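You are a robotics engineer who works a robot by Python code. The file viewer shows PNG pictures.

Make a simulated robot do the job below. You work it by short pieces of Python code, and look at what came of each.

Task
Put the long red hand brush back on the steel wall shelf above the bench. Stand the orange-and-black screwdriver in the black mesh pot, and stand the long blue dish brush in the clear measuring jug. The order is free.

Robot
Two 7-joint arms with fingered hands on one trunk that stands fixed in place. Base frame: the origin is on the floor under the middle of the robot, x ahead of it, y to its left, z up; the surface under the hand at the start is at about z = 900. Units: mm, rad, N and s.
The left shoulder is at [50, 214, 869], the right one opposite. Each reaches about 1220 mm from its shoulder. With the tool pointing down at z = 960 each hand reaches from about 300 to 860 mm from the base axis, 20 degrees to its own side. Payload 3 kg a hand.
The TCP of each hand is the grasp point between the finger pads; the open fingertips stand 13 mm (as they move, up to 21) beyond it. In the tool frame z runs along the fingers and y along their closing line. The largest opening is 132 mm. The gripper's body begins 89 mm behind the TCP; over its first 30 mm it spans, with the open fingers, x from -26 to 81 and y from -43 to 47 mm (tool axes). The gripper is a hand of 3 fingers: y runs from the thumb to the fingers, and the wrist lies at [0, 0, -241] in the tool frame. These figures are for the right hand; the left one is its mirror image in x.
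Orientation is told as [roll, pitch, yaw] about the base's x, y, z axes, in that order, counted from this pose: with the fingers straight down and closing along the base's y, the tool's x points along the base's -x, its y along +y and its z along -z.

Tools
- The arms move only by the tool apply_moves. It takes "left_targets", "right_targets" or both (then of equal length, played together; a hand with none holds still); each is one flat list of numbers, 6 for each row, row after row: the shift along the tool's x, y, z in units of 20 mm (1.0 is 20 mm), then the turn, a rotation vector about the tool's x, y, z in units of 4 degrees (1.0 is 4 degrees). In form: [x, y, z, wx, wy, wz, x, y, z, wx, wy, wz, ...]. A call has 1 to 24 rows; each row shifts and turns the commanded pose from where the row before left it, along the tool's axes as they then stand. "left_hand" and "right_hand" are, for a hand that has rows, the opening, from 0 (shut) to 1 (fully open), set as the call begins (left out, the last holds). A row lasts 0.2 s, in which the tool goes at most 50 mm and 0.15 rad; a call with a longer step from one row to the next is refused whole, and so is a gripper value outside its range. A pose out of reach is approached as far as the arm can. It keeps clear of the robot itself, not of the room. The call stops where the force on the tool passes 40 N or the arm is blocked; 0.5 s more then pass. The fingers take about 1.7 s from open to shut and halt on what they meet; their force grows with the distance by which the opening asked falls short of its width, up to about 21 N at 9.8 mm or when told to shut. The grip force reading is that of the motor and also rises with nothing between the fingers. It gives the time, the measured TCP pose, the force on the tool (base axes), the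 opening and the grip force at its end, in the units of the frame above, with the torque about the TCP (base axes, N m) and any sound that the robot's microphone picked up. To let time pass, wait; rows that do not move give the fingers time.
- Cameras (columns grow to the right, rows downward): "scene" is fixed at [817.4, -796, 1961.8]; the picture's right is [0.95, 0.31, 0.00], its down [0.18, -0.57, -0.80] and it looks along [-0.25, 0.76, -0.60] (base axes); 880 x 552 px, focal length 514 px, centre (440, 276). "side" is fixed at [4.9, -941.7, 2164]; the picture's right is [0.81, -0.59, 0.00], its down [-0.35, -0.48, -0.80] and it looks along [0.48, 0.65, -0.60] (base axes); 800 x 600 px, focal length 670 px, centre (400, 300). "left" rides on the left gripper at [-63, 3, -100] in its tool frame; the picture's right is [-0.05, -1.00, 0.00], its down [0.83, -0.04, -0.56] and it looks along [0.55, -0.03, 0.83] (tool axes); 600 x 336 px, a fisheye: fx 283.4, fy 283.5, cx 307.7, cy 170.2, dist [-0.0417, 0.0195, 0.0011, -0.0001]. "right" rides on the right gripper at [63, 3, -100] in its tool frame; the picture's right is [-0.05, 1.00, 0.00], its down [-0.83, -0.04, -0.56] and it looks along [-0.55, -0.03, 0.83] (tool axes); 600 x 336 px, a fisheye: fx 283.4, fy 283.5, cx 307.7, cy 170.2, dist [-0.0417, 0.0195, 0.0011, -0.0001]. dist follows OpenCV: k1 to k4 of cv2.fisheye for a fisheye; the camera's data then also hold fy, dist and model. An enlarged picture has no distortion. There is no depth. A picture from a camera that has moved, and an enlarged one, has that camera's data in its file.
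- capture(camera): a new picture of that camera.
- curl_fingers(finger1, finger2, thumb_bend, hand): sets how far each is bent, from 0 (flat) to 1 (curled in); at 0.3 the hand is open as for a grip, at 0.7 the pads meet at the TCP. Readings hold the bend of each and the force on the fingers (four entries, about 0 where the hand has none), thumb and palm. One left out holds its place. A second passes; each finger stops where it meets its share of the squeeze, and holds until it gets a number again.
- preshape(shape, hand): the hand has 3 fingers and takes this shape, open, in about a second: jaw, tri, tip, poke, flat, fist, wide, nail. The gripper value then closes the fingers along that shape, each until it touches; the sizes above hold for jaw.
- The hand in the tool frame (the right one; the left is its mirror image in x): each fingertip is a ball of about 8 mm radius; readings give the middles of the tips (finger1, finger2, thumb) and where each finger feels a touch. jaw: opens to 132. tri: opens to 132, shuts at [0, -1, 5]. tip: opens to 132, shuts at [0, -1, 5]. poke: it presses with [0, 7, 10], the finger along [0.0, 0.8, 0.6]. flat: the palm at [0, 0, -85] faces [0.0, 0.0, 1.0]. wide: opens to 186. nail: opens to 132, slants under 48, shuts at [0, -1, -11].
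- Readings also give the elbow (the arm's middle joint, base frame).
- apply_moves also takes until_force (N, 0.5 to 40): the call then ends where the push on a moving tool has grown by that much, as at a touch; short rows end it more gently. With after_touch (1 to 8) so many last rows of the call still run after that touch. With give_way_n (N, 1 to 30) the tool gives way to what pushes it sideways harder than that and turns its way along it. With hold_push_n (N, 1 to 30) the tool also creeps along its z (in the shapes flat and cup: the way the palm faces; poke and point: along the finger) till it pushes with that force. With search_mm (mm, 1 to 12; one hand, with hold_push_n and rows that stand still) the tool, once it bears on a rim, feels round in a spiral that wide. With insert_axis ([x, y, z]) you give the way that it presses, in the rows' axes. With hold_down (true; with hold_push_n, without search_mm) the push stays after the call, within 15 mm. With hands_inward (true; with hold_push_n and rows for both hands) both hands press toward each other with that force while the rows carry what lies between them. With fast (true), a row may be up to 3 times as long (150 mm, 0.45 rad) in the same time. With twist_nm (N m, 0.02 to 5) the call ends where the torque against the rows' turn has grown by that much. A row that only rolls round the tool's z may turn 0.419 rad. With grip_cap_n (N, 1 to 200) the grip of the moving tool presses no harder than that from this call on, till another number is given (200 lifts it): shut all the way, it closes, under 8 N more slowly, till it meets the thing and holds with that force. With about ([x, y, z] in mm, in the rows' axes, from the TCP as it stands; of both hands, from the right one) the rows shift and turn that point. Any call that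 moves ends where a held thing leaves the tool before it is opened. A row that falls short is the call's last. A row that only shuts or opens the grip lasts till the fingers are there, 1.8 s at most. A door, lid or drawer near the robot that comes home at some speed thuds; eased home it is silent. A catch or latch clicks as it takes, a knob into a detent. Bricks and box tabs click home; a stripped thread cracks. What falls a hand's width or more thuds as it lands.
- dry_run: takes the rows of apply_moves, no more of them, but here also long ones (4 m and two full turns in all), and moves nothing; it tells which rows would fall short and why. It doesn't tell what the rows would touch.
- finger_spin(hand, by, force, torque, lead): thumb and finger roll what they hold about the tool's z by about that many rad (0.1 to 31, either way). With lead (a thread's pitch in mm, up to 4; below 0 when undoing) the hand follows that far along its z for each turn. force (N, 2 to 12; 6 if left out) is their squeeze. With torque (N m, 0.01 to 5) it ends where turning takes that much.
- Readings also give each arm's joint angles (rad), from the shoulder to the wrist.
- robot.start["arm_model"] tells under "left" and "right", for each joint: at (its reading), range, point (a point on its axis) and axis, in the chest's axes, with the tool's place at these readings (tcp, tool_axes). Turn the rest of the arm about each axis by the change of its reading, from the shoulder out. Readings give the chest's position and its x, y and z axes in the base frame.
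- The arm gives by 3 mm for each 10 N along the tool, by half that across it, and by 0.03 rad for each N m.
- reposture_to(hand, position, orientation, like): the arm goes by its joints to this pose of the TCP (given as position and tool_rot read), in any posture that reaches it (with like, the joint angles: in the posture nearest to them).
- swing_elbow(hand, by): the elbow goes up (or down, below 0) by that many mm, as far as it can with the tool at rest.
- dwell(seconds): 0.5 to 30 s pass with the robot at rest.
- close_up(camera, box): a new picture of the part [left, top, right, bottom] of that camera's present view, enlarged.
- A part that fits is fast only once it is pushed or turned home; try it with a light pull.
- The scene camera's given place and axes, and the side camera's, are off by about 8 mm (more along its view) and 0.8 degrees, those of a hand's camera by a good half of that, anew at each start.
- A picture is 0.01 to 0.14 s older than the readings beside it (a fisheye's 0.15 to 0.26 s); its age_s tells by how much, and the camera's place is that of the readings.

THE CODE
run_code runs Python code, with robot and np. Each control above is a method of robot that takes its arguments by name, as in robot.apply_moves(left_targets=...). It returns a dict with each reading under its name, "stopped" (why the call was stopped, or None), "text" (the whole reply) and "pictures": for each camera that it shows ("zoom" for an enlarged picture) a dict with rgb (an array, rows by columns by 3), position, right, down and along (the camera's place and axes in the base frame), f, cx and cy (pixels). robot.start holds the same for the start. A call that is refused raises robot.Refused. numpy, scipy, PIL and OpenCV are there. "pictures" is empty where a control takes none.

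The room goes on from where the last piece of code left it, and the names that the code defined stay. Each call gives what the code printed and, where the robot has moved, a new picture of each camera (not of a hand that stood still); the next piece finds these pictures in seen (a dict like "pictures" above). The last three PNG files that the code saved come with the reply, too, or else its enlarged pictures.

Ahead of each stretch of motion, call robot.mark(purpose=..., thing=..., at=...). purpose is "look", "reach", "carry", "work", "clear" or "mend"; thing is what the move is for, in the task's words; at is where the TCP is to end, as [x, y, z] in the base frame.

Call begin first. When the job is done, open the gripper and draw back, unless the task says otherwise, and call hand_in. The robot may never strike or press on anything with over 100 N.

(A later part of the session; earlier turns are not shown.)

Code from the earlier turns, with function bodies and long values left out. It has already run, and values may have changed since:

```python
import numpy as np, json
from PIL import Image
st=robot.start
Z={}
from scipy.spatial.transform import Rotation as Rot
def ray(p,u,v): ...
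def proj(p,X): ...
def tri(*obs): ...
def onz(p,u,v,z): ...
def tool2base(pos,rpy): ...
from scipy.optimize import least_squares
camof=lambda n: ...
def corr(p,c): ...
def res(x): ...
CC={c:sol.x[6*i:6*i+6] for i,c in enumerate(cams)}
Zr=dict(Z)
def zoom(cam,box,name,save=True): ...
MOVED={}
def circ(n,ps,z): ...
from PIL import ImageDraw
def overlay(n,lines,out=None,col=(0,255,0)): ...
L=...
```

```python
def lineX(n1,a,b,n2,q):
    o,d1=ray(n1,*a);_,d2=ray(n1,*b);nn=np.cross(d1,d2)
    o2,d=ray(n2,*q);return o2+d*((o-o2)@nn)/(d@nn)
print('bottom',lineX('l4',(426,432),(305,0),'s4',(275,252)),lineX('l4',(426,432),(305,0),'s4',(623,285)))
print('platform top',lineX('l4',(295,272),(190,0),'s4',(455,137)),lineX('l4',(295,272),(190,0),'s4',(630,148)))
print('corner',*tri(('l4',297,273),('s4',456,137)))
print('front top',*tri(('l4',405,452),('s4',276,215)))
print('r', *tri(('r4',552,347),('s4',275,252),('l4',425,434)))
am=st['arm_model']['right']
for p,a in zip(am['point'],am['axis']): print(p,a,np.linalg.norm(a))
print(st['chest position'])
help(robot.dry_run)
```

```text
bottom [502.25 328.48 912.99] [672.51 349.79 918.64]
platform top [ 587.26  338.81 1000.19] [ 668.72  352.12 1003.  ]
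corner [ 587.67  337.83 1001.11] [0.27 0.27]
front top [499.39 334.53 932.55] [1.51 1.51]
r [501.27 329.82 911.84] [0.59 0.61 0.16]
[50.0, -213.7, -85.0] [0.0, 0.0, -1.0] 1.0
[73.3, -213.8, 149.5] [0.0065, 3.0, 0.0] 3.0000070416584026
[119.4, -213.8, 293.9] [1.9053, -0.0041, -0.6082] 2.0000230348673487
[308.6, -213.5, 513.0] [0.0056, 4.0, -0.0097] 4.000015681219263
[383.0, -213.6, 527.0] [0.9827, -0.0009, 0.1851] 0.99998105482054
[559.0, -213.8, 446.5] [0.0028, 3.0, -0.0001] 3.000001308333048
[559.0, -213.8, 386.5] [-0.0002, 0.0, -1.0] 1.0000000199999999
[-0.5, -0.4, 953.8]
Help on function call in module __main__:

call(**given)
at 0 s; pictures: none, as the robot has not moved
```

```python
LK=75.8
LO=np.array([r[0] for r in am['range']]);HI=np.array([r[1] for r in am['range']])
def Rx(a): c,s=np.cos(a),np.sin(a); return np.array([[1,0,0],[0,c,-s],[0,s,c]])
def Ry(a): c,s=np.cos(a),np.sin(a); return np.array([[c,0,s],[0,1,0],[-s,0,c]])
def Rz(a): c,s=np.cos(a),np.sin(a); return np.array([[c,-s,0],[s,c,0],[0,0,1]])
def fk(h,q):
    sg=1 if h=='left' else -1
    p=np.array([50.,sg*213.8,953.8]);R=Rz(sg*q[0]);P=[];Rs=[]
    def step(Rj,l):
        nonlocal p,R
        P.append(p.copy());R=R@Rj;Rs.append(R);p=p+R[:,2]*l
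    for i in range(3): step(Ry(q[1]),LK)
    for i in range(2): step(Rx(-sg*q[2]),LK)
    for i in range(4): step(Ry(q[3]),LK)
    step(Rz(-sg*q[4]),65.4)
    step(Ry(q[5]),LK);step(Ry(q[5]),LK);step(Ry(q[5]),60)
    step(Rz(-sg*(q[6]-sg*np.pi/2)),181.3)
    return p,R,np.array(P)
for h in ['left','right']:
    p,R,P=fk(h,st['arm_model'][h]['at']);print(p,R.round(4),P[8])
def ik(h,pos,R,q0,w=0.0):
    def f(q):
        p,Rq,_=fk(h,q);return np.r_[p-pos,200*Rot.from_matrix(R.T@Rq).as_rotvec(),w*(q-q0)*np.array([1,3,2,4,1,3,1])]
    s=least_squares(f,np.clip(q0,LO+1e-4,HI-1e-4),bounds=(LO,HI),max_nfev=80)
    return s.x,np.linalg.norm(s.fun[:6])
def ikm(h,pos,R,n=8):
    rng=np.random.default_rng(0);best=None
    for i in range(n):
        q0=np.array(st[h+'_joint angles']) if i==0 else rng.uniform(LO*0.6,HI*0.8)
        q,e=ik(h,pos,R,q0,0.05)
        if best is None or e<best[1]-0.3: best=(q,e)
        if best[1]<0.3: break
    return best
D=np.radians
R0=np.diag([-1.,1,-1])
def ori(az,tilt,spin=0):  # fingers point to azimuth az, tilted from straight down by tilt; spin about the fingers
    return Rz(D(az))@Ry(-D(tilt))@R0@Rz(D(spin))
print(ori(0,90))
nS=np.array([np.cos(D(10)),np.sin(D(10)),0]);tS=np.array([-nS[1],nS[0],0]);FR=np.array([780.2,-416.3,1460.5])
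bf=np.array([497.5,94.3,954]);ba=np.array([np.cos(D(11)),np.sin(D(11)),0])
for g in (80,100,120):
  for al in (55,60,65,70):
    q,e=ikm('left',bf+ba*g,ori(11,al),4)
    out=[]
    for psi in (40,-40):
        d=22+g*np.cos(D(psi))+15
        X=FR+nS*d+tS*(748+np.sign(psi)*130)+[0,0,54]
        out.append(round(ikm('left',X,ori(10+psi,al),3)[1],1))
    print(g,al,'pick',round(e,1),q,'place',out)
```

```text
[ 559.16  213.78 1159.12] [[-1.  0. -0.]
 [ 0.  1.  0.]
 [ 0.  0. -1.]] [ 308.83  210.4  1466.91]
[ 559.09 -213.8  1159.19] [[-1.  0. -0.]
 [ 0.  1.  0.]
 [ 0.  0. -1.]] [ 308.71 -213.6  1467.04]
[[-0.  0.  1.]
 [ 0.  1.  0.]
 [-1.  0. -0.]]
80 55 pick 12.6 [-0.54  0.05 -0.07  0.65  1.09 -0.19  1.19] place [np.float64(28.3), np.float64(28.3)]
80 60 pick 23.2 [-0.59  0.07 -0.09  0.65  1.13 -0.22  1.24] place [np.float64(15.3), np.float64(15.3)]
80 65 pick 32.6 [-0.65  0.09 -0.11  0.65  1.19 -0.25  1.29] place [np.float64(2.4), np.float64(2.4)]
80 70 pick 40.6 [-0.71  0.11 -0.13  0.65  1.25 -0.28  1.37] place [np.float64(0.0), np.float64(0.0)]
100 55 pick 4.6 [-0.49  0.06 -0.08  0.65  0.94 -0.19  1.31] place [np.float64(33.6), np.float64(33.6)]
100 60 pick 15.4 [-0.54  0.07 -0.1   0.65  1.   -0.22  1.34] place [np.float64(20.6), np.float64(20.7)]
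100 65 pick 25.1 [-0.59  0.09 -0.12  0.65  1.06 -0.24  1.39] place [np.float64(7.8), np.float64(7.8)]
100 70 pick 33.4 [-0.65  0.11 -0.14  0.65  1.13 -0.27  1.45] place [np.float64(0.0), np.float64(0.0)]
120 55 pick 0.0 [-0.46  0.08 -0.29  0.64  0.55 -0.12  1.99] place [np.float64(39.0), np.float64(39.0)]
120 60 pick 7.0 [-0.49  0.08 -0.1   0.65  0.87 -0.22  1.44] place [np.float64(26.1), np.float64(26.1)]
120 65 pick 17.0 [-0.54  0.1  -0.13  0.65  0.94 -0.25  1.48] place [np.float64(13.3), np.float64(13.3)]
120 70 pick 25.5 [-0.59  0.12 -0.15  0.65  1.02 -0.27  1.54] place [np.float64(0.7), np.float64(0.7)]
at 0 s; pictures: none, as the robot has not moved
```

```python
zoom('scene',[455,355,535,405],'s5',False)
zoom('side',[335,350,405,402],'d6',False)
zoom('left',[385,0,470,40],'l5',False)
zoom('right',[505,95,560,200],'r5',False)
for n in ['s5','d6','r5']:
    im=Z[n]['rgb'].astype(float); g=(255*(im/255)**0.7).astype(np.uint8); Image.fromarray(g).save(n+'.png'); print(n,Z[n]['f'],Z[n]['cx'],Z[n]['cy'])
# silhouette widths of the handle, as angles about its axis
bl=np.array([-ba[1],ba[0],0])
def redmask(n):
    a=Z[n]['rgb'].astype(int);return (a[...,0]>1.9*a[...,1])&(a[...,0]>1.9*a[...,2])&(a[...,0]>45)
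M={n:redmask(n) for n in ['s1','d1','l1','r1','r5']}
for s in (110,140,165,175,185,195,205,225,245,265):
    c=bf+ba*s; c[2]=960; out=[]
    for n in ['s1','d1','l1','r1']:
        v=Z[n]['position']-c; v-=ba*(v@ba); v/=np.linalg.norm(v); u=np.cross(v,ba)
        ts=np.arange(-40,40,0.25); ok=[]
        for t in ts:
            x,y=proj(n,c+u*t); H,W=M[n].shape
            ok.append(0<=x<W-.5 and 0<=y<H-.5 and M[n][int(y),int(x)])
        ok=np.array(ok)
        out.append('%s el%.0f [%.1f %.1f] w%.1f'%(n,np.degrees(np.arctan2(v[2],-v@bl)),ts[ok].min(),ts[ok].max(),np.ptp(ts[ok])) if ok.any() else n+' -')
    print(s,out)
```

```text
s5 5656.5 -165.0 -868.0
d6 7660.9 742.9 -568.6
r5 1089.5 -895.3 433.8
110 ['s1 el47 [-19.8 11.5] w31.2', 'd1 el52 [-20.8 12.0] w32.8', 'l1 el108 [-16.8 21.2] w38.0', 'r1 el45 [-20.5 11.5] w32.0']
140 ['s1 el47 [-20.0 11.0] w31.0', 'd1 el52 [-20.5 12.0] w32.5', 'l1 el108 [-17.0 25.8] w42.8', 'r1 el45 [-20.8 11.8] w32.5']
165 ['s1 el47 [-11.0 12.0] w23.0', 'd1 el52 [-11.5 12.0] w23.5', 'l1 el108 [-14.0 28.5] w42.5', 'r1 el45 [-11.2 13.2] w24.5']
175 ['s1 el47 [-10.8 12.2] w23.0', 'd1 el52 [-11.0 12.2] w23.2', 'l1 el108 [-14.8 24.5] w39.2', 'r1 el45 [-10.0 13.2] w23.2']
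185 ['s1 el47 [-10.2 13.2] w23.5', 'd1 el52 [-11.0 12.8] w23.8', 'l1 el108 [-15.2 8.8] w24.0', 'r1 el45 [-9.0 14.0] w23.0']
195 ['s1 el47 [-9.5 13.0] w22.5', 'd1 el52 [-10.5 12.8] w23.2', 'l1 el108 [-15.2 8.2] w23.5', 'r1 el45 [-9.0 14.2] w23.2']
205 ['s1 el47 [-9.8 13.8] w23.5', 'd1 el52 [-10.0 13.2] w23.2', 'l1 el108 [-15.8 8.2] w24.0', 'r1 el45 [-7.8 14.5] w22.2']
225 ['s1 -', 'd1 el52 [-9.5 14.0] w23.5', 'l1 el108 [-16.2 7.2] w23.5', 'r1 el45 [-7.0 16.2] w23.2']
245 ['s1 -', 'd1 el52 [-8.5 14.2] w22.8', 'l1 -', 'r1 el45 [0.5 16.8] w16.2']
265 ['s1 -', 'd1 el52 [-7.2 34.5] w41.8', 'l1 -', 'r1 -']
at 0 s; pictures: s5.png, d6.png, r5.png
```

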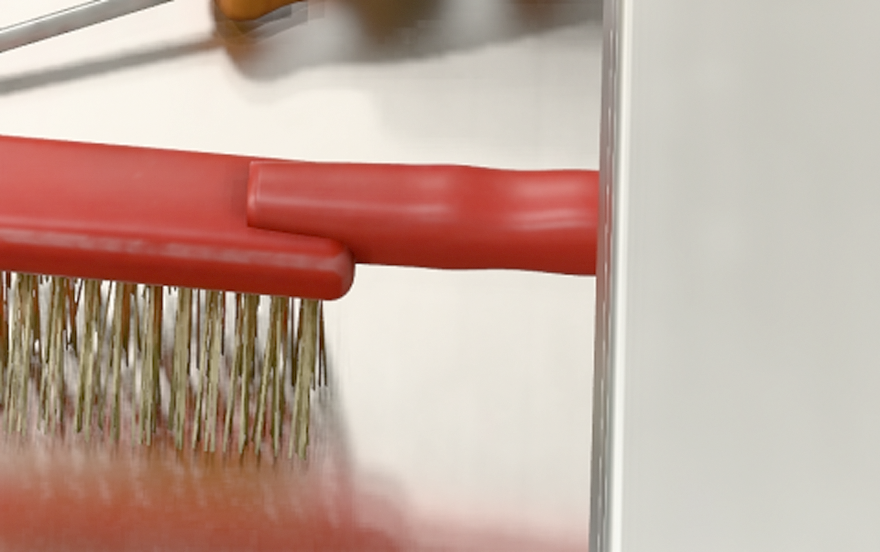

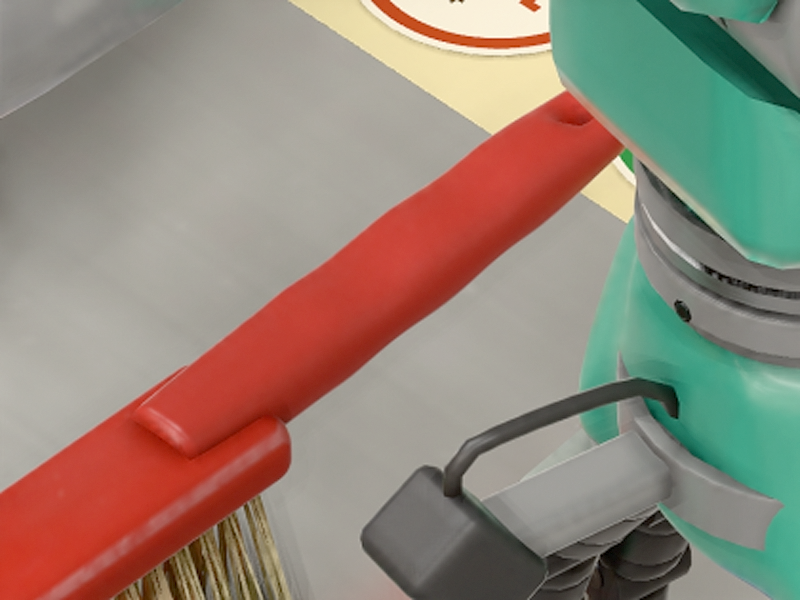

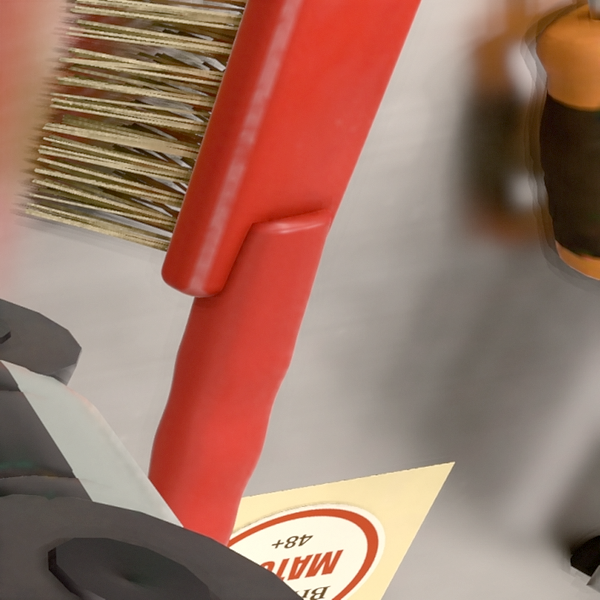

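```python
# generic: object frame = (a: toward top/handle end, l: lateral, u: up when lying)
def frame(az,slope):
    return Rz(D(az))@Ry(-D(slope))
# blue brush: head end at s=0
print('blue axis',[lineX('l1',(382,198),(364,290),'s2',q) for q in [(607,132),(560,127),(520,121),(470,113),(420,102)]])
def bluemask(n):
    a=Z[n]['rgb'].astype(int);return (a[...,2]>1.45*a[...,0])&(a[...,2]>1.2*a[...,1])&(a[...,2]>70)
def section(c,ax,views,M):
    A=[];b=[];ws=[]
    l=np.array([-ax[1],ax[0],0]);l/=np.linalg.norm(l);up=np.cross(ax,l)
    for n in views:
        v=Z[n]['position']-c; v-=ax*(v@ax); v/=np.linalg.norm(v); u=np.cross(v,ax)
        ts=np.arange(-25,25,0.25); H,W=M[n].shape
        ok=np.array([0<=x<W-.5 and 0<=y<H-.5 and M[n][int(y),int(x)] for x,y in [proj(n,c+u*t) for t in ts]])
        if ok.any():
            A.append([u@l,u@up]);b.append((ts[ok].min()+ts[ok].max())/2);ws.append((n,round(np.degrees(np.arctan2(v@up,-v@l))),float(np.ptp(ts[ok]))))
    s=np.linalg.lstsq(np.array(A),np.array(b),rcond=None)[0]
    return c+l*s[0]+up*s[1],ws
MB={n:bluemask(n) for n in ['s2','d2','l1','r1']}
bax=frame(13.8,-5)[:,0]
for s in (-150,-110,-80,-60,-45,-30,-15,0):
    print(s,*section(np.array([657.7,-19.8,913])+bax*s,bax,MB.keys(),MB))
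JUG=np.array([517.5,-236.7,903]);POT=np.array([735.3,-170.4,903])
for t in (10,20,30):
  for az in (0,20,40,60,80):
    lean=25
    Ro=frame(az,90-lean)   # a points up, leaning toward az
    X=JUG+Rz(D(az))@np.array([-32,0,5])+Ro[:,0]*195
    R=ori(az,90-lean-t+6)
    q,e=ikm('right',X,R,3);q2,e2=ikm('right',X+[0,0,160],R,3)
    print(t,az,X,round(e,1),q,round(e2,1),q2)
```

```text
blue axis [array([658.7 , -23.  , 913.74]), array([632.37, -29.46, 916.13]), array([609.79, -34.4 , 918.98]), array([581.52, -40.42, 922.79]), array([552.96, -45.48, 928.02])]
-150 [513.55 -55.52 936.6 ] [('s2', 53, 14.25), ('d2', 58, 14.0), ('l1', 125, 13.25), ('r1', 66, 14.5)]
-110 [551.92 -46.54 928.05] [('s2', 53, 17.75), ('d2', 58, 17.25), ('l1', 125, 16.5), ('r1', 66, 17.25)]
-80 [579.31 -36.59 914.95] [('s2', 53, 19.75), ('d2', 58, 26.5), ('l1', 125, 32.5), ('r1', 66, 21.75)]
-60 [599.71 -34.41 917.93] [('s2', 53, 20.25), ('d2', 58, 21.25), ('l1', 125, 21.25), ('r1', 66, 22.75)]
-45 [614.26 -31.08 916.39] [('s2', 53, 20.5), ('d2', 58, 22.25), ('l1', 125, 21.25), ('r1', 66, 23.5)]
-30 [628.68 -27.27 914.67] [('s2', 53, 19.75), ('d2', 58, 20.75), ('l1', 125, 20.75), ('r1', 66, 22.75)]
-15 [643.19 -23.66 913.49] [('s2', 53, 19.75), ('d2', 58, 21.0), ('l1', 125, 20.0), ('r1', 66, 23.25)]
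0 [657.73 -20.15 912.38] [('s2', 53, 18.25), ('d2', 58, 19.0), ('l1', 125, 19.25), ('r1', 66, 20.0)]
10 0 [ 567.91 -236.7  1084.73] 17.3 [ 0.1  -0.07  0.01  0.65 -0.34 -0.08 -1.31] 0.0 [ 0.07 -0.12  0.04  0.56 -0.04  0.07 -1.63]
10 20 [ 564.87 -219.46 1084.73] 3.9 [ 0.39 -0.05  0.06  0.65 -1.34 -0.19 -0.8 ] 0.0 [ 0.16 -0.1   0.33  0.53 -0.22  0.13 -2.03]
10 40 [ 556.12 -204.3  1084.73] 0.0 [ 0.43  0.    0.6   0.6  -0.46  0.13 -2.56] 0.0 [ 0.11 -0.07  0.47  0.47 -0.17  0.25 -2.45]
10 60 [ 542.71 -193.04 1084.73] 0.0 [ 0.25  0.03  0.63  0.5  -0.24  0.29 -2.97] 0.0 [ 0.01 -0.03  0.5   0.39 -0.02  0.39 -2.79]
10 80 [ 526.25 -187.06 1084.73] 25.8 [-0.04  0.03  0.63  0.4  -0.28  0.43 -3.  ] 0.0 [-0.27 -0.    0.56  0.28 -0.09  0.55 -2.95]
20 0 [ 567.91 -236.7  1084.73] 0.0 [ 0.08 -0.07  0.04  0.62 -0.05 -0.01 -1.62] 0.0 [ 0.05 -0.09  0.03  0.5  -0.02  0.18 -1.62]
20 20 [ 564.87 -219.46 1084.73] 0.0 [ 0.26 -0.05  0.31  0.61 -0.35  0.05 -2.01] 0.0 [ 0.06 -0.08  0.24  0.48 -0.13  0.22 -2.  ]
20 40 [ 556.12 -204.3  1084.73] 0.0 [ 0.26 -0.02  0.48  0.56 -0.37  0.17 -2.45] 0.0 [ 0.03 -0.06  0.36  0.43 -0.11  0.31 -2.38]
20 60 [ 542.71 -193.04 1084.73] 0.0 [ 0.14  0.01  0.55  0.48 -0.3   0.31 -2.8 ] 0.0 [-0.07 -0.02  0.42  0.36 -0.06  0.43 -2.69]
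20 80 [ 526.25 -187.06 1084.73] 2.6 [-0.12  0.02  0.63  0.38 -0.38  0.45 -3.  ] 0.0 [-0.51 -0.04  0.56  0.23 -0.35  0.58 -2.81]
30 0 [ 567.91 -236.7  1084.73] 0.0 [ 0.06 -0.05  0.03  0.57 -0.03  0.1  -1.62] 0.0 [ 0.04 -0.06  0.02  0.44 -0.02  0.28 -1.62]
30 20 [ 564.87 -219.46 1084.73] 0.0 [ 0.14 -0.04  0.23  0.55 -0.23  0.14 -1.97] 0.0 [ 0.01 -0.05  0.17  0.42 -0.07  0.31 -1.97]
30 40 [ 556.12 -204.3  1084.73] 0.0 [ 0.13 -0.02  0.38  0.52 -0.29  0.22 -2.36] 0.0 [-0.04 -0.03  0.28  0.39 -0.09  0.38 -2.31]
30 60 [ 542.71 -193.04 1084.73] 0.0 [ 0.04  0.01  0.45  0.46 -0.28  0.33 -2.7 ] 0.0 [-0.27 -0.03  0.41  0.32 -0.26  0.48 -2.53]
30 80 [ 526.25 -187.06 1084.73] 0.0 [-0.22  0.    0.59  0.37 -0.49  0.46 -2.89] 0.0 [-0.62 -0.04  0.5   0.21 -0.46  0.61 -2.76]
at 0 s; pictures: none, as the robot has not moved
```

```python
from scipy.interpolate import PchipInterpolator, CubicSpline
from scipy.spatial.transform import RotationSpline
last=dict(st)
CMD={h:(fk(h,st['arm_model'][h]['at'])[0],R0.copy()) for h in ['left','right']}
def meas(h,r=None):
    r=r or last; return np.array(r[h+'_position'],float),tool2base(None,r[h+'_tool_rot'])
def path(start,wps,vmax=42,wmax=0.13,ease=True,vend=None):
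    Ps=[start[0]]+[np.array(w[0],float) for w in wps];Rs=[start[1]]+[w[1] for w in wps]
    t=[0]
    for i in range(len(wps)):
        t.append(t[-1]+max(np.linalg.norm(Ps[i+1]-Ps[i])/vmax,Rot.from_matrix(Rs[i].T@Rs[i+1]).magnitude()/wmax,1e-3))
    fp=PchipInterpolator(t,np.array(Ps))
    Rm=Rot.from_matrix(Rs).mean().as_matrix()
    fr=PchipInterpolator(t,np.array([Rot.from_matrix(Rm.T@R).as_rotvec() for R in Rs]))
    tt=np.linspace(0,t[-1],600);P=fp(tt);RR=Rot.from_matrix(Rm)*Rot.from_rotvec(fr(tt))
    ds=np.maximum(np.linalg.norm(np.diff(P,axis=0),axis=1)/vmax,(RR[:-1].inv()*RR[1:]).magnitude()/wmax)
    s=np.r_[0,np.cumsum(ds)];S=s[-1]
    if ease and S>2:
        n=int(np.ceil(S+1.6));w=np.ones(n);w[0]=0.45;w[-1]=0.3;w[-2]=0.7
    else:
        n=int(np.ceil(S));w=np.ones(n)
    ti=np.interp(np.cumsum(w)/w.sum()*S,s,tt)
    return [(fp(x),Rm@Rot.from_rotvec(fr(x)).as_matrix()) for x in ti]
def rows(start,poses):
    out=[];p,R=start
    for p2,R2 in poses:
        out+=list(R.T@(p2-p)/20)+list(Rot.from_matrix(R.T@R2).as_rotvec()/D(4));p,R=p2,R2
    return [float(x) for x in out]
def sdbox(X,lo,hi):
    d=np.maximum(np.array(lo)-X,X-np.array(hi));return np.linalg.norm(np.maximum(d,0),axis=-1)+np.minimum(d.max(-1),0)
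def sdtube(X,c,r0,r1,z0,z1):
    r=np.hypot(X[:,0]-c[0],X[:,1]-c[1]);z=np.clip(X[:,2],z0,z1);return np.hypot(r-(r0+(r1-r0)*(z-z0)/(z1-z0)),X[:,2]-z)
def sdseg(X,a,b,r):
    a=np.array(a,float);b=np.array(b,float);t=np.clip((X-a)@(b-a)/((b-a)@(b-a)),0,1);return np.linalg.norm(X-a-np.outer(t,b-a),axis=1)-r
def shelfc(X): return np.c_[(X-FR)@nS,(X-FR)@tS,X[:,2]]
def scalec(X): return np.c_[(X-[501,330,0])@Rz(D(7.5))[:,0],(X-[501,330,0])@Rz(D(7.5))[:,1],X[:,2]]
OBS={'shelf':lambda X:sdbox(shelfc(X),[0,0,1420],[300,1000,1461]),
'bench':lambda X:sdbox(shelfc(X),[-310,-900,850],[300,1100,900]),
'scale':lambda X:np.minimum(sdbox(scalec(X),[80,-2,900],[380,300,1002]),sdbox(scalec(X),[0,0,900],[90,300,965])),
'jug':lambda X:np.minimum(sdtube(X,JUG,48,59,900,1048),sdseg(X,[516,-180,1030],[515,-168,1045],4)),
'pot':lambda X:sdtube(X,POT,39,39,900,998)-2,
'red':lambda X:np.minimum(sdseg(X,[510,96,940],[650,124,940],30),sdseg(X,[640,120,962],[780,147,970],12)),
'roll':lambda X:sdseg(X,[911,-321,1460],[911,-321,1690],62)}
def handpts(h,op):
    sg=1 if h=='right' else -1;o=op/2+8;k=max(o+4,42)
    L=[(12,o,10,9),(-12,o,10,9),(0,-o,10,9),(14,(o+k)/2+3,-20,13),(-14,(o+k)/2+3,-20,13),(0,-(o+k)/2-3,-20,13),(14,k,-50,14),(-14,k,-50,14),(0,-k,-50,14),(0,20,-110,30),(0,-20,-110,30),(0,0,-150,42),(63*sg,3,-103,20),(-38*sg,0,-140,18)]
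    return np.array(L,float)
def check(h,poses,op,held=None,q=None,skip=()):
    q=np.array(last[h+'_joint angles']) if q is None else q
    worst={};emax=0
    for i,(p,R) in enumerate(poses):
        q,e=ik(h,p,R,q,0.5);emax=max(emax,e)
        P=fk(h,q)[2];H=handpts(h,op)
        parts={'arm':(P[3:],np.r_[np.full(len(P)-5,58),52,42]),'hand':(p+H[:,:3]@R.T,H[:,3])}
        if held is not None: parts['held']=(p+held[:,:3]@R.T,held[:,3])
        for a,(X,r) in parts.items():
            for b,f in OBS.items():
                if b in skip: continue
                d=(f(X)-r).min()
                if d<worst.get((a,b),(70,))[0]: worst[a,b]=(round(float(d)),i)
    print(len(poses),'rows; ik err %.1f'%emax,'q',q,worst);return q
def go(h,poses,**kw):
    global last
    for i in range(0,len(poses),24):
        ch=poses[i:i+24]
        r=robot.apply_moves(**{h+'_targets':rows(CMD[h],ch)},**kw);last=r;MOVED[h]=True
        if r['stopped']: CMD[h]=meas(h); break
        CMD[h]=ch[-1]
    p,R=meas(h)
    print('t',r['t'],'stopped',r['stopped'],'pos',p,'err',p-poses[-1][0],np.degrees(Rot.from_matrix(R@poses[-1][1].T).as_rotvec()),'F',r[h+'_force'],'T',r[h+'_torque'],'w',r[h+'_gripper_width'],'gf',r[h+'_gripper_force'],'q',r[h+'_joint angles'])
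    return r
def dry(h,poses,start=None):
    return robot.dry_run(**{h+'_targets':rows(CMD[h],poses)})['text']
# blue brush grasp
Rb=ori(13.8,-15); Gb=np.array([623.8,-28.6,923.5])
preB=Gb-Rb[:,2]*55
P1=path(CMD['right'],[([600,-95,1090],ori(10,-9)),(preB,Rb)])
q=check('right',P1,60); print(dry('right',P1))
# the carry
def Rfor(Rgrasp,Robj0,Robj1): return Robj1@Robj0.T@Rgrasp
Ob0=frame(13.8,-5.5); azJ=28; Ob1=frame(azJ,65); Rj=Rfor(Rb,Ob0,Ob1); rJ=Rz(D(azJ))[:,0]
blue=np.array([[660,-19.5,912,10],[614,-31,916,11],[580,-39.5,922,10],[552,-46.5,928,9],[513,-55.5,936,7],[475,-65,938,8],[450,-71,922,27],[432,-75,905,5],[475,-65,903,4]],float)
heldB=np.c_[(blue[:,:3]-Gb)@Rb,blue[:,3]]
hc=(np.array([621.5,-29.2,915.5])-Gb)@Rb
EJ=JUG+rJ*67+[0,0,195]-Rj@hc; print(EJ)
P2=path((Gb,Rb),[(Gb+[0,0,45],Rb),([600,-55,1130],Rfor(Rb,Ob0,frame(18,22))),([582,-135,1262],Rfor(Rb,Ob0,frame(25,55))),(EJ+[0,0,178]-rJ*4,Rj),(EJ+[0,0,120]-rJ*4,Rj),(EJ+[0,0,15],Rj)])
q=check('right',P2,21,heldB,q)
```

```text
9 rows; ik err 0.0 q [-0.22  0.29 -0.05  0.16  0.08  0.62 -1.5 ] {('hand', 'jug'): (64, 2), ('arm', 'shelf'): (48, 5), ('hand', 'bench'): (55, 8), ('hand', 'red'): (69, 8)}
every row is in reach
right fingertips at the last pose, as now bent (base frame): [[607.0, 44.0, 975.0], [630.0, 49.0, 969.0], [655.0, -98.0, 973.0]]
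[ 570.68 -208.38 1102.91]
18 rows; ik err 0.0 q [ 0.29 -0.04  0.38  0.58 -0.08  0.09 -2.44] {('hand', 'bench'): (20, 0), ('hand', 'red'): (67, 0), ('held', 'bench'): (13, 0), ('arm', 'shelf'): (63, 2), ('held', 'jug'): (19, 17), ('hand', 'jug'): (46, 17)}
at 0 s; pictures: scene, side
```

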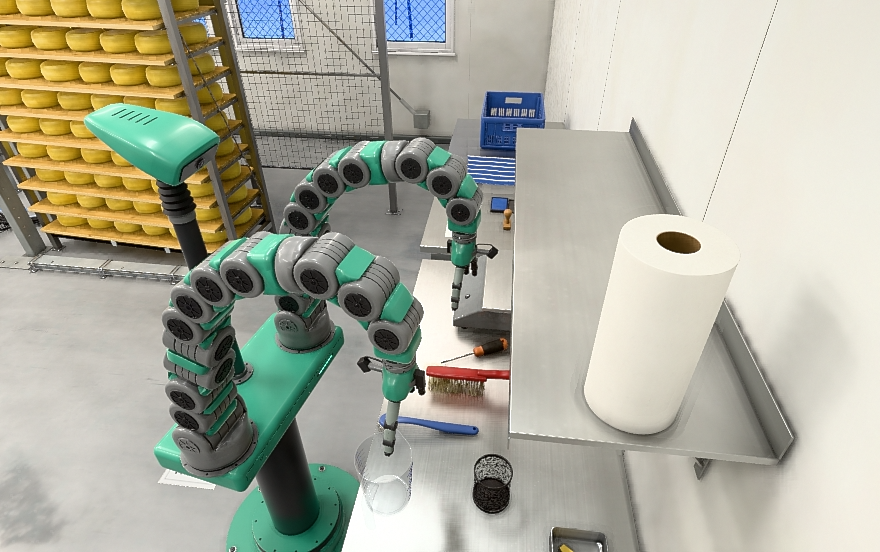

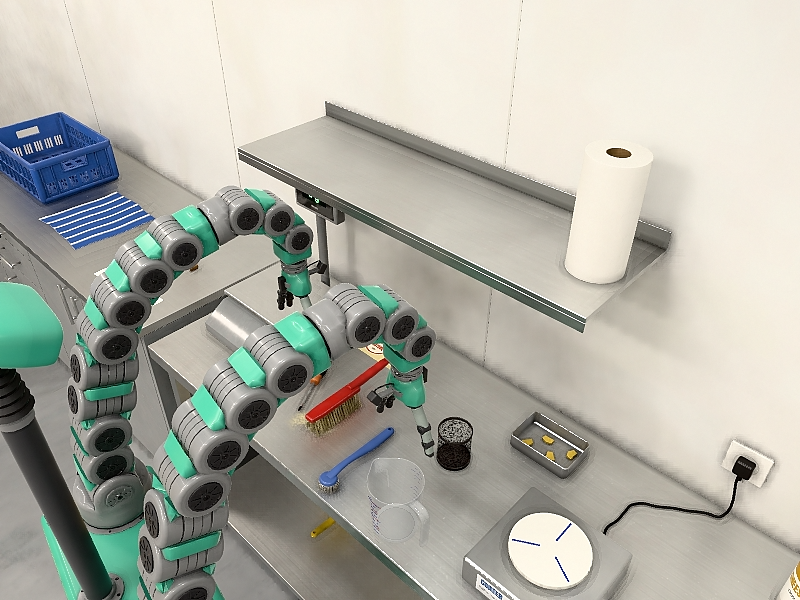

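```python
robot.mark(purpose='reach',thing='long blue dish brush',at=[float(x) for x in Gb])
r=go('right',P1,right_hand=0.32)
print(r['text'])
```

```text
t 2.3 stopped None pos [638.9 -26.7 976.5] err [ 1.28 -1.5  -0.13] [ 0.01 -0.28 -0.26] F [0.6, 0.2, -0.2] T [0.01, 0.0, 0.01] w 40.3 gf 0.0 q [-0.18, 0.291, -0.079, 0.162, 0.117, 0.623, -1.499]
t: 2.3
left_position: [558.8, 214.6, 1158.4]
left_tool_rot: [0.001, -0.001, -0.002]
left_force: [0.0, 0.1, 0.4]
left_torque: [-0.01, 0.0, 0.02]
left_gripper_width: 131.8
left_gripper_force: 0.0
left_shape: jaw
left_bend: [0.3, 0.3, 0.3]
left_finger forces: [0.0, 0.1, 0.0, 0.0, 0.0, 0.0]
left_fingertips: [[-12.5, 74.1, 5.3], [12.3, 73.7, 5.1], [0.3, -74.8, 3.2]]
left_joint angles: [0.031, 0.103, -0.019, 0.269, 0.037, 0.586, 1.557]
left_elbow: [308.8, 209.4, 1467.8]
right_position: [638.9, -26.7, 976.5]
right_tool_rot: [-0.001, 0.257, 0.236]
right_force: [0.6, 0.2, -0.2]
right_torque: [0.01, 0.0, 0.01]
right_gripper_width: 40.3
right_gripper_force: 0.0
right_shape: jaw
right_bend: [0.58, 0.58, 0.58]
right_finger forces: [0.0, 0.0, 0.0, 0.1, 0.0, 0.1]
right_fingertips: [[12.2, 28.5, 4.9], [-12.2, 27.8, 5.4], [-0.3, -30.5, 3.8]]
right_joint angles: [-0.18, 0.291, -0.079, 0.162, 0.117, 0.623, -1.499]
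right_elbow: [480.6, -83.1, 1319.6]
right joints allow a turn about the tool's z of: [4.538, -1.396]
chest position: [-0.5, -0.4, 953.8]
chest axes: [[1.0, 0.0, 0.0], [0.0, 1.0, 0.0], [0.0, 0.0, 1.0]]
at 2 s; pictures: scene, right, side
```

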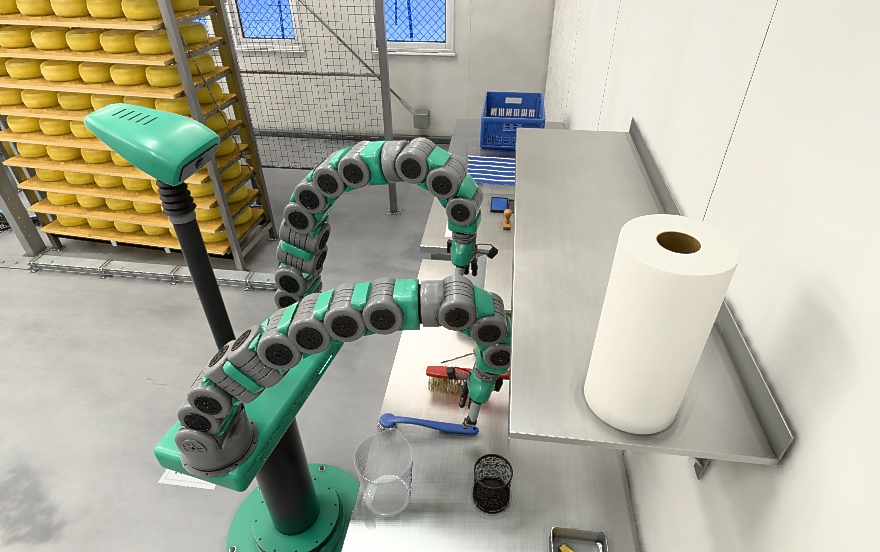

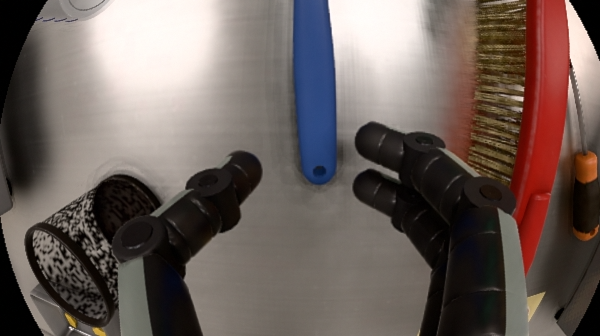

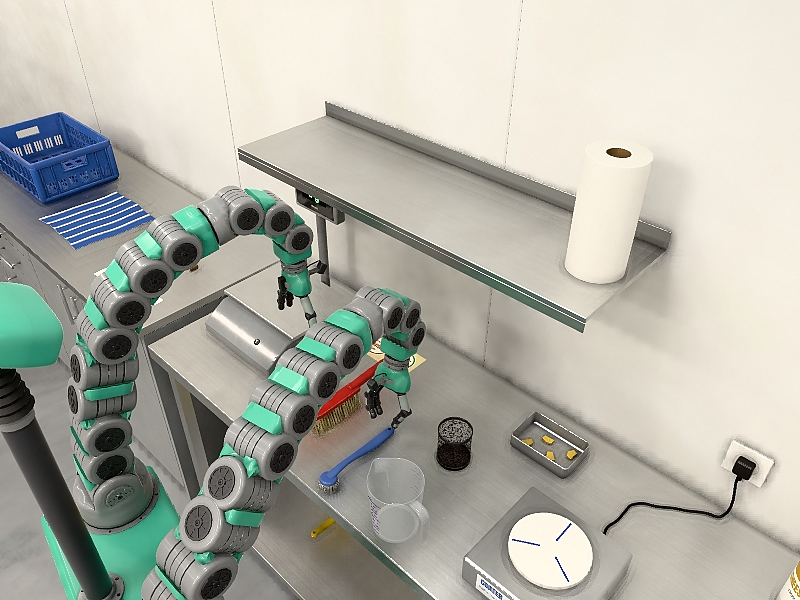

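```python
def handcorr(p,h,r=None):
    Rn=meas(h,r)[1];Rs=meas(h,st)[1];T=Rn@Rs.T
    return corr(p,np.r_[T@CC[h][:3],T@CC[h][3:]])
def zoom(cam,box,name,save=True):
    p=robot.close_up(camera=cam,box=box)['pictures']['zoom']; Zr[name]=p
    Z[name]=corr(p,CC[cam]) if cam in('scene','side') else handcorr(p,cam)
    if save: Image.fromarray(p['rgb']).save(name+'.png')
    return Z[name]
Z['ra']=handcorr(seen['right'],'right');Z['ra_raw']=seen['right']
p,R=meas('right')
for t in last['right_fingertips']: print(proj('ra',p+R@t),proj('ra_raw',p+R@t))
print(onz('ra',319,171,918),onz('ra_raw',319,171,918),tri(('ra',319,171),('s2',607,122),('d2',379,117),('l1',382,198)))
MB['ra']=bluemask('ra')
for s in (-60,-45,-30,-15): print(s,*section(np.array([657.7,-19.8,913])+bax*s,bax,['s2','d2','ra'],MB))
zoom('scene',[430,350,530,445],'s6');zoom('side',[350,360,440,450],'d7')
```

```text
[379.98 135.73] [378.54 128.62]
[373.66 182.56] [372.85 175.68]
[243.34 167.57] [243.29 161.2 ]
[658.63 -18.66 918.  ] [661.99 -17.84 918.  ] (array([657.83, -19.23, 917.97]), array([0.95, 0.27, 1.31, 0.88]))
-60 [599.32 -33.39 916.33] [('s2', 53, 20.25), ('d2', 58, 21.25), ('ra', 90, 24.0)]
-45 [613.9  -30.07 915.07] [('s2', 53, 20.5), ('d2', 58, 22.25), ('ra', 90, 24.5)]
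-30 [628.38 -26.4  913.71] [('s2', 53, 19.75), ('d2', 58, 20.75), ('ra', 90, 23.75)]
-15 [642.78 -22.58 911.88] [('s2', 53, 19.75), ('d2', 58, 21.0), ('ra', 90, 23.75)]
at 2 s; pictures: s6.png, d7.png
```

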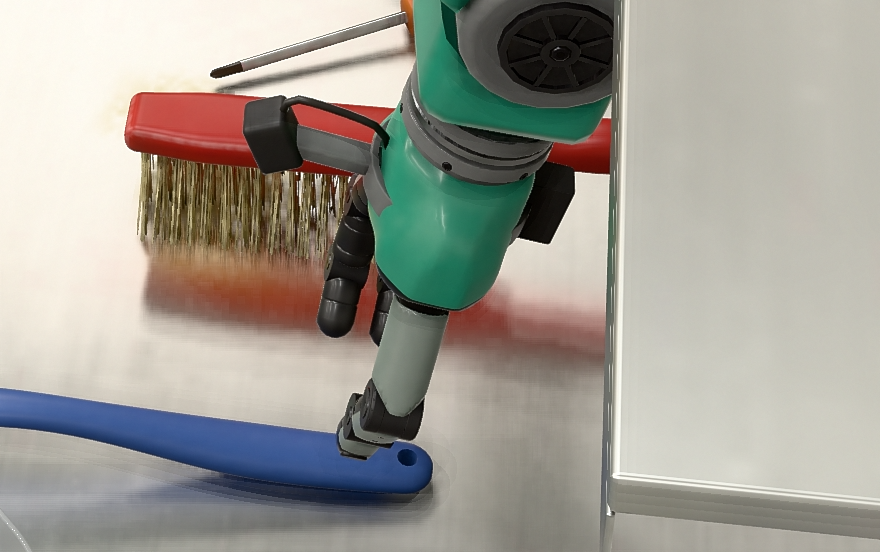

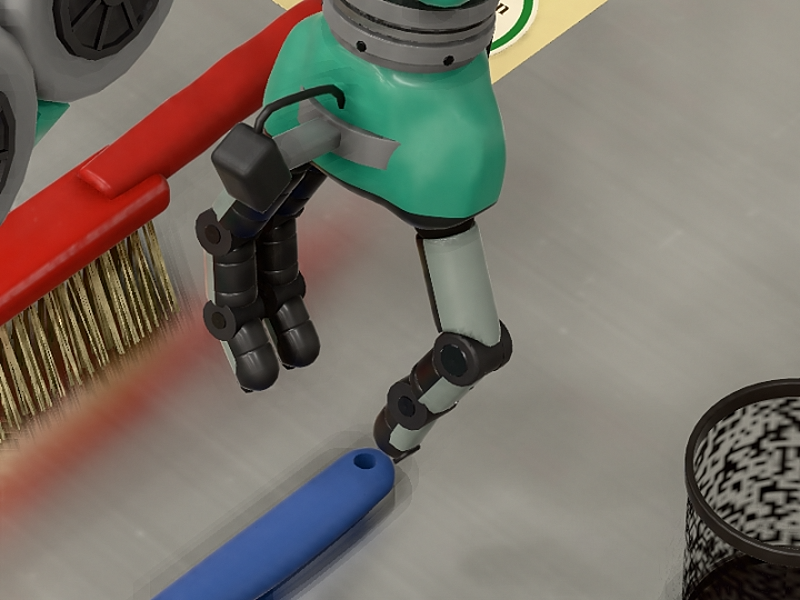

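```python
Gb=np.array([621.8,-27.4,918.3])
r=go('right',path(CMD['right'],[(Gb,Rb)],vmax=25))
r=go('right',[CMD['right']],right_hand=0.0)
print({k:r[k] for k in r if k.startswith('right_f') or k=='right_bend'})
print([l for l in r['text'].split('\n') if 'touch' in l or 'sound' in l])
zoom('scene',[420,370,510,450],'s7');zoom('side',[340,380,430,470],'d8')
```

```text
t 3.6 stopped None pos [622.2 -28.  918. ] err [ 0.4 -0.6 -0.3] [ 0.01 -0.28 -0.21] F [1.1, 0.6, 1.9] T [0.03, -0.05, -0.03] w 41.4 gf 0.1 q [-0.188, 0.281, -0.086, 0.227, 0.129, 0.548, -1.513]
t 4.9 stopped None pos [622.  -27.7 917.9] err [ 0.2 -0.3 -0.4] [ 0.07 -0.27 -0.11] F [0.3, -0.4, 1.2] T [0.04, -0.01, 0.03] w 23.2 gf 18.2 q [-0.188, 0.281, -0.086, 0.227, 0.131, 0.548, -1.513]
{'right_force': [0.3, -0.4, 1.2], 'right_bend': [0.63, 0.63, 0.64], 'right_finger forces': [1.9, 2.7, 0.1, 0.0, 3.3, 0.0], 'right_fingertips': [[12.2, 20.5, 4.9], [-11.5, 19.6, 5.5], [0.0, -18.8, 3.8]]}
['right_touch: [[11.4, 13.1, 6.8], [-12.8, 16.1, 8.7], [0.5, -10.9, 3.8]]']
at 5 s; pictures: scene, right, side, s7.png, d8.png
```

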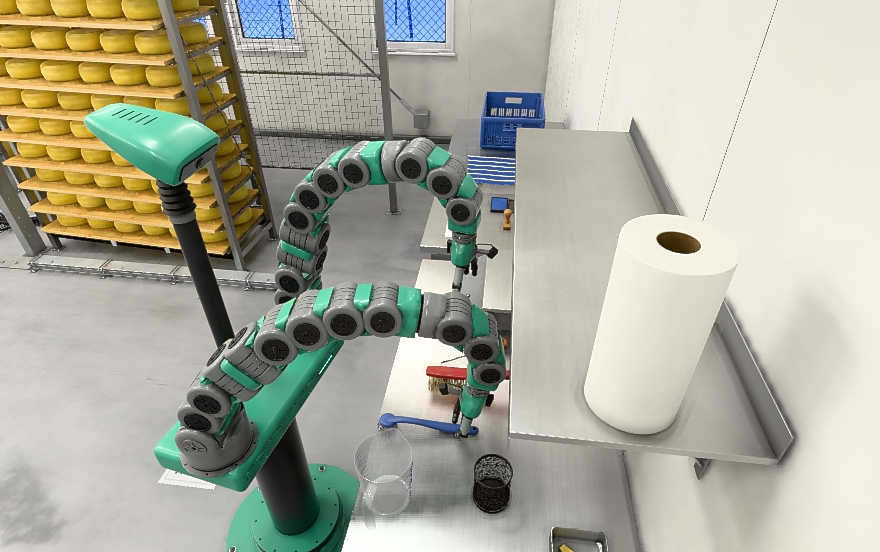

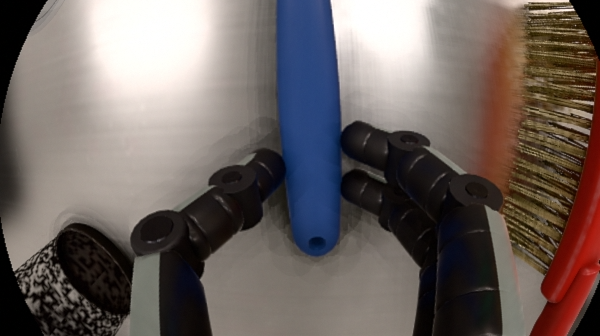

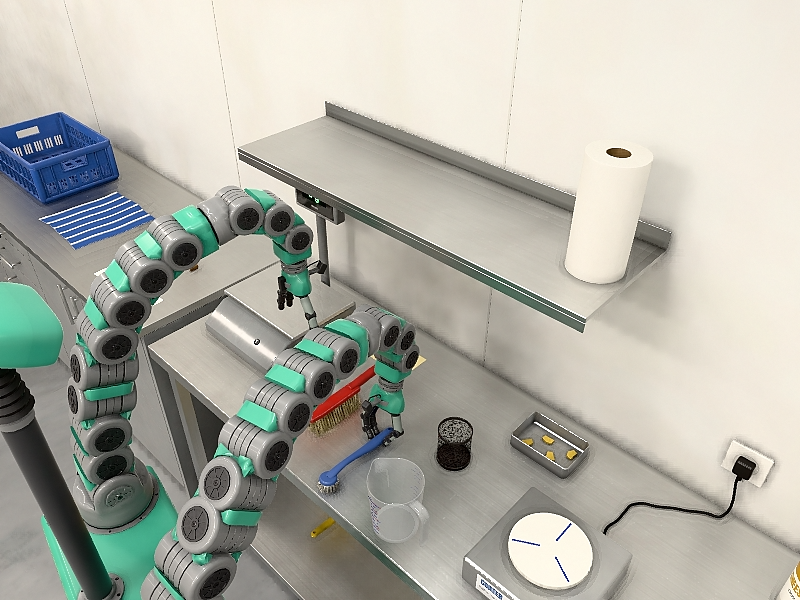

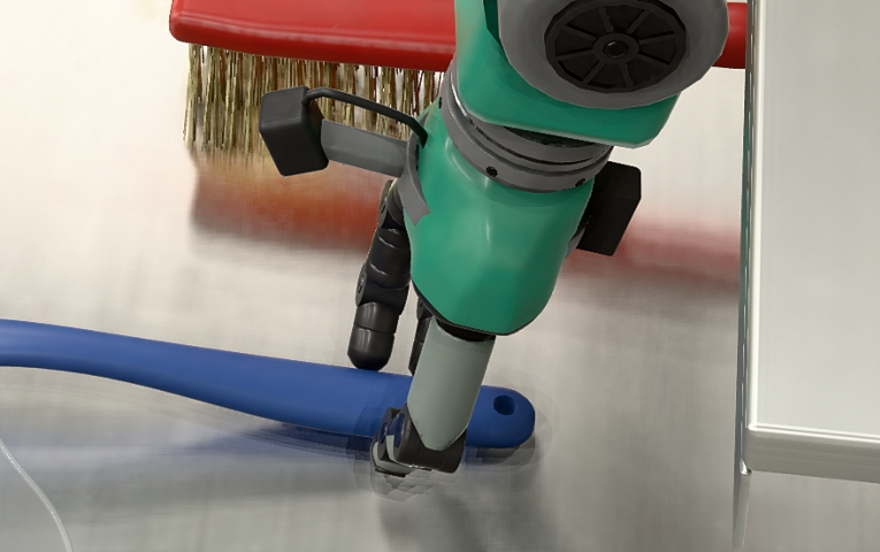

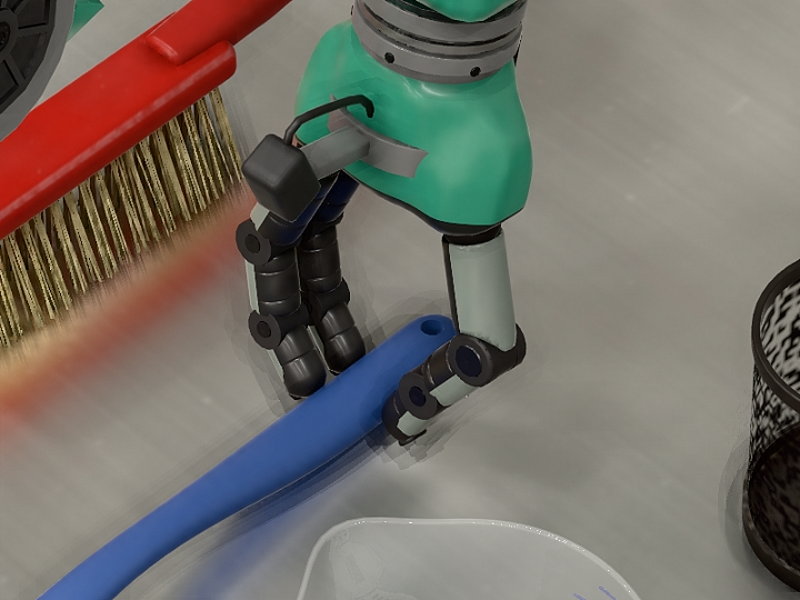

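```python
r=robot.capture(camera='right');print(r['text'])
```

```text
taken
at 5 s; pictures: none, as the robot has not moved
```

```python
robot.mark(purpose='carry',thing='long blue dish brush',at=[float(x) for x in EJ])
r=go('right',[(Gb+[0,0,z],Rb) for z in (4,12,26,42,52)])
def fingers(h):
    print({k:last[k] for k in last if k.startswith(h+'_fing') or k in(h+'_bend',h+'_touch')},[l for l in last['text'].split('\n') if 'sound' in l or 'heard' in l])
fingers('right')
zoom('scene',[365,350,505,450],'s7');zoom('side',[300,385,430,500],'d8')
```

```text
t 6.4 stopped None pos [622.4 -27.3 970.8] err [0.6 0.1 0.5] [ 0.01 -0.52 -0.25] F [-0.3, -0.1, -0.9] T [-0.01, -0.08, 0.0] w 19.9 gf 21.5 q [-0.187, 0.272, -0.082, 0.195, 0.126, 0.597, -1.504]
{'right_bend': [0.66, 0.63, 0.65], 'right_finger forces': [7.4, 10.4, 0.0, 0.1, 18.0, 0.0], 'right_fingertips': [[11.4, 15.8, 4.0], [-11.5, 19.6, 5.5], [0.0, -16.2, 4.5]], 'right_touch': [[10.8, 13.2, 10.0], [-11.4, 13.6, 4.6], [-0.2, -10.0, 3.8]]} []
at 6 s; pictures: scene, right, side, s7.png, d8.png
```

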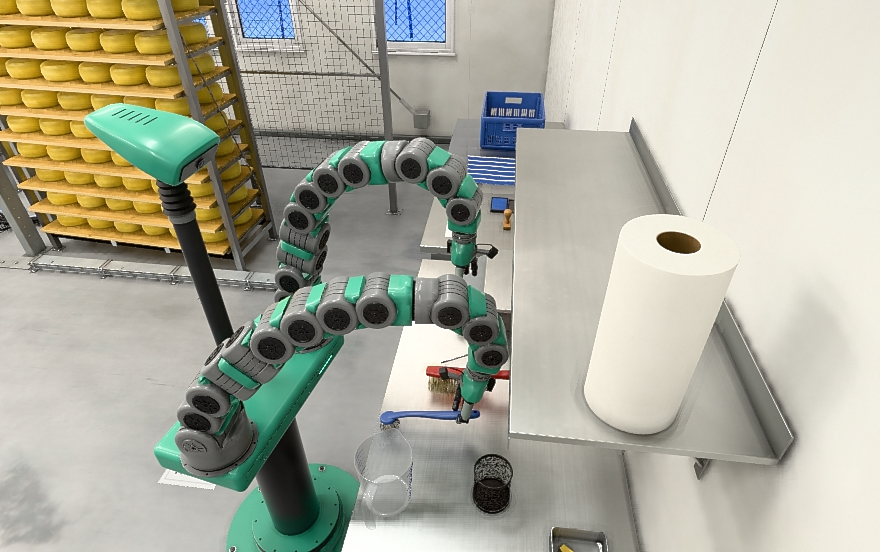

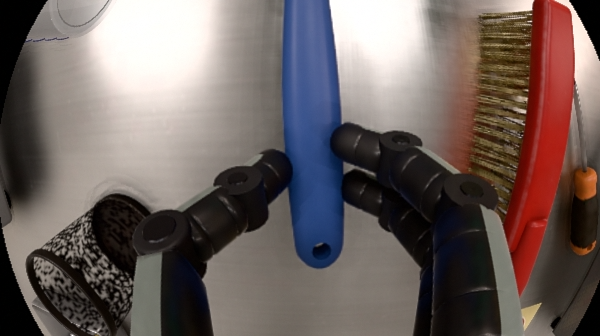

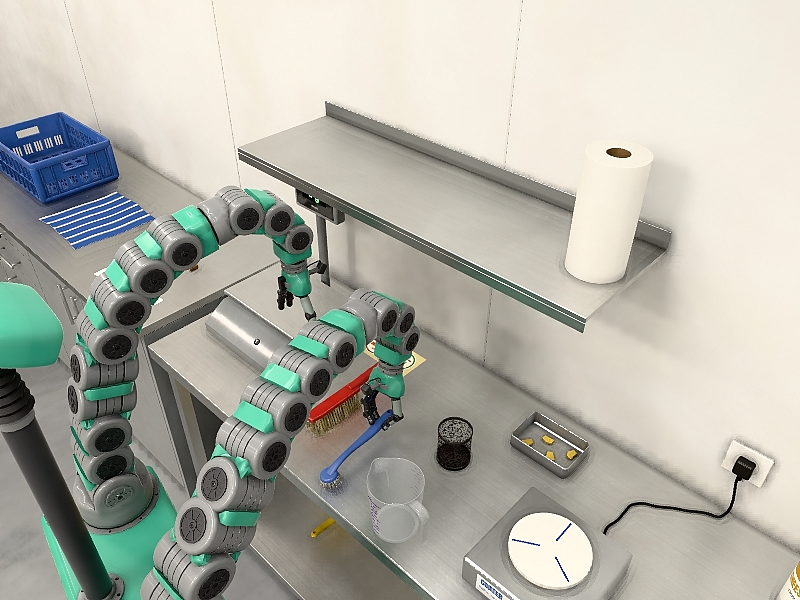

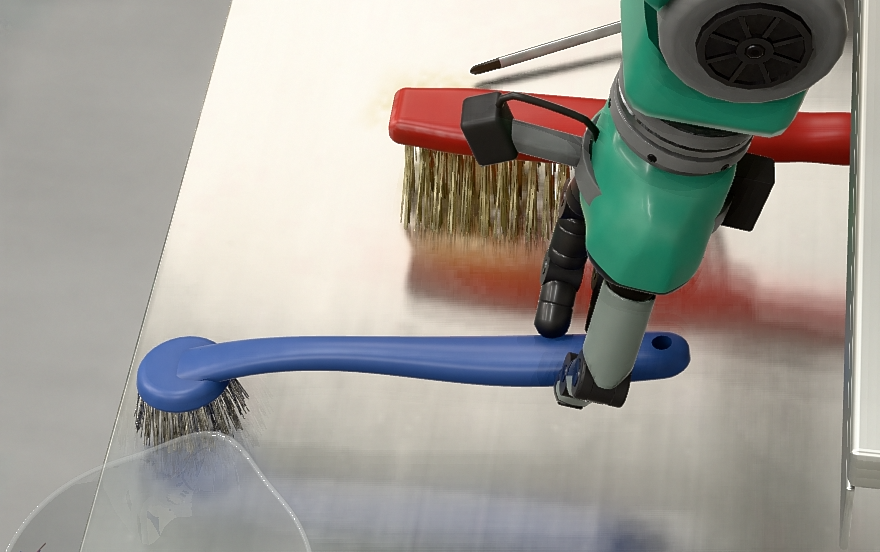

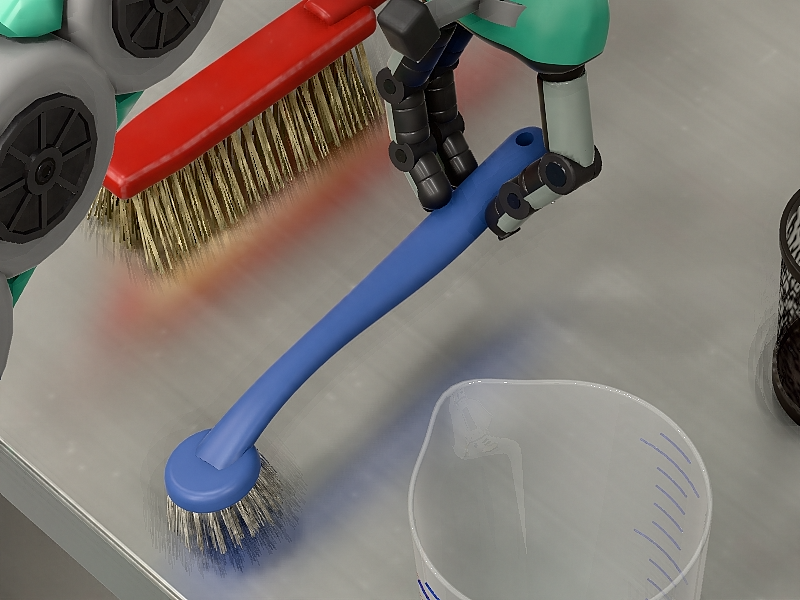

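```python
Z['rb']=handcorr(seen['right'],'right')
hole,e=tri(('s7',661,343),('d8',525,139),('rb',321,250));print('hole',hole,e)
head,e=tri(('s7',186,369),('d8',212,466));print('head top',head,e)
nk,e=tri(('s7',180,363),('d8',210,462));print('neck',nk,e)
v=hole-head;print('az',np.degrees(np.arctan2(v[1],v[0])),'slope',np.degrees(np.arcsin(v[2]/np.linalg.norm(v))),np.linalg.norm(v))
v0=np.array([657.7,-19.5,917.9])-[449.9,-71,937.5];print('before',np.degrees(np.arctan2(v0[1],v0[0])),np.degrees(np.arcsin(v0[2]/np.linalg.norm(v0))),np.linalg.norm(v0))
for n in ['s7','d8','rb']: MB[n]=bluemask(n)
ax=v/np.linalg.norm(v)
for s in (-160,-120,-90,-70,-55): print(s,*section(hole+ax*s-[0,0,4],ax,['s7','d8'],MB))
zoom('right',[230,60,420,290],'r6')
```

```text
hole [656.69 -16.88 977.9 ] [0.45 0.66 1.02]
head top [454.08 -67.37 943.56] [0.62 0.62]
neck [452.36 -69.2  949.29] [0.59 0.59]
az 13.994316237156841 slope 9.337849280336087 211.61036047572955
before 13.919406195726278 -5.2309448542735515 214.98197598868614
-160 [501.79 -55.13 958.12] [('s7', 51, 14.0), ('d8', 61, 14.75)]
-120 [540.86 -45.11 959.37] [('s7', 51, 15.25), ('d8', 61, 15.5)]
-90 [570.49 -39.13 960.6 ] [('s7', 51, 19.0), ('d8', 61, 19.5)]
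-70 [590.11 -33.49 959.81] [('s7', 51, 20.5), ('d8', 61, 21.25)]
-55 [604.62 -31.18 963.21] [('s7', 51, 20.25), ('d8', 61, 22.0)]
at 6 s; pictures: r6.png
```

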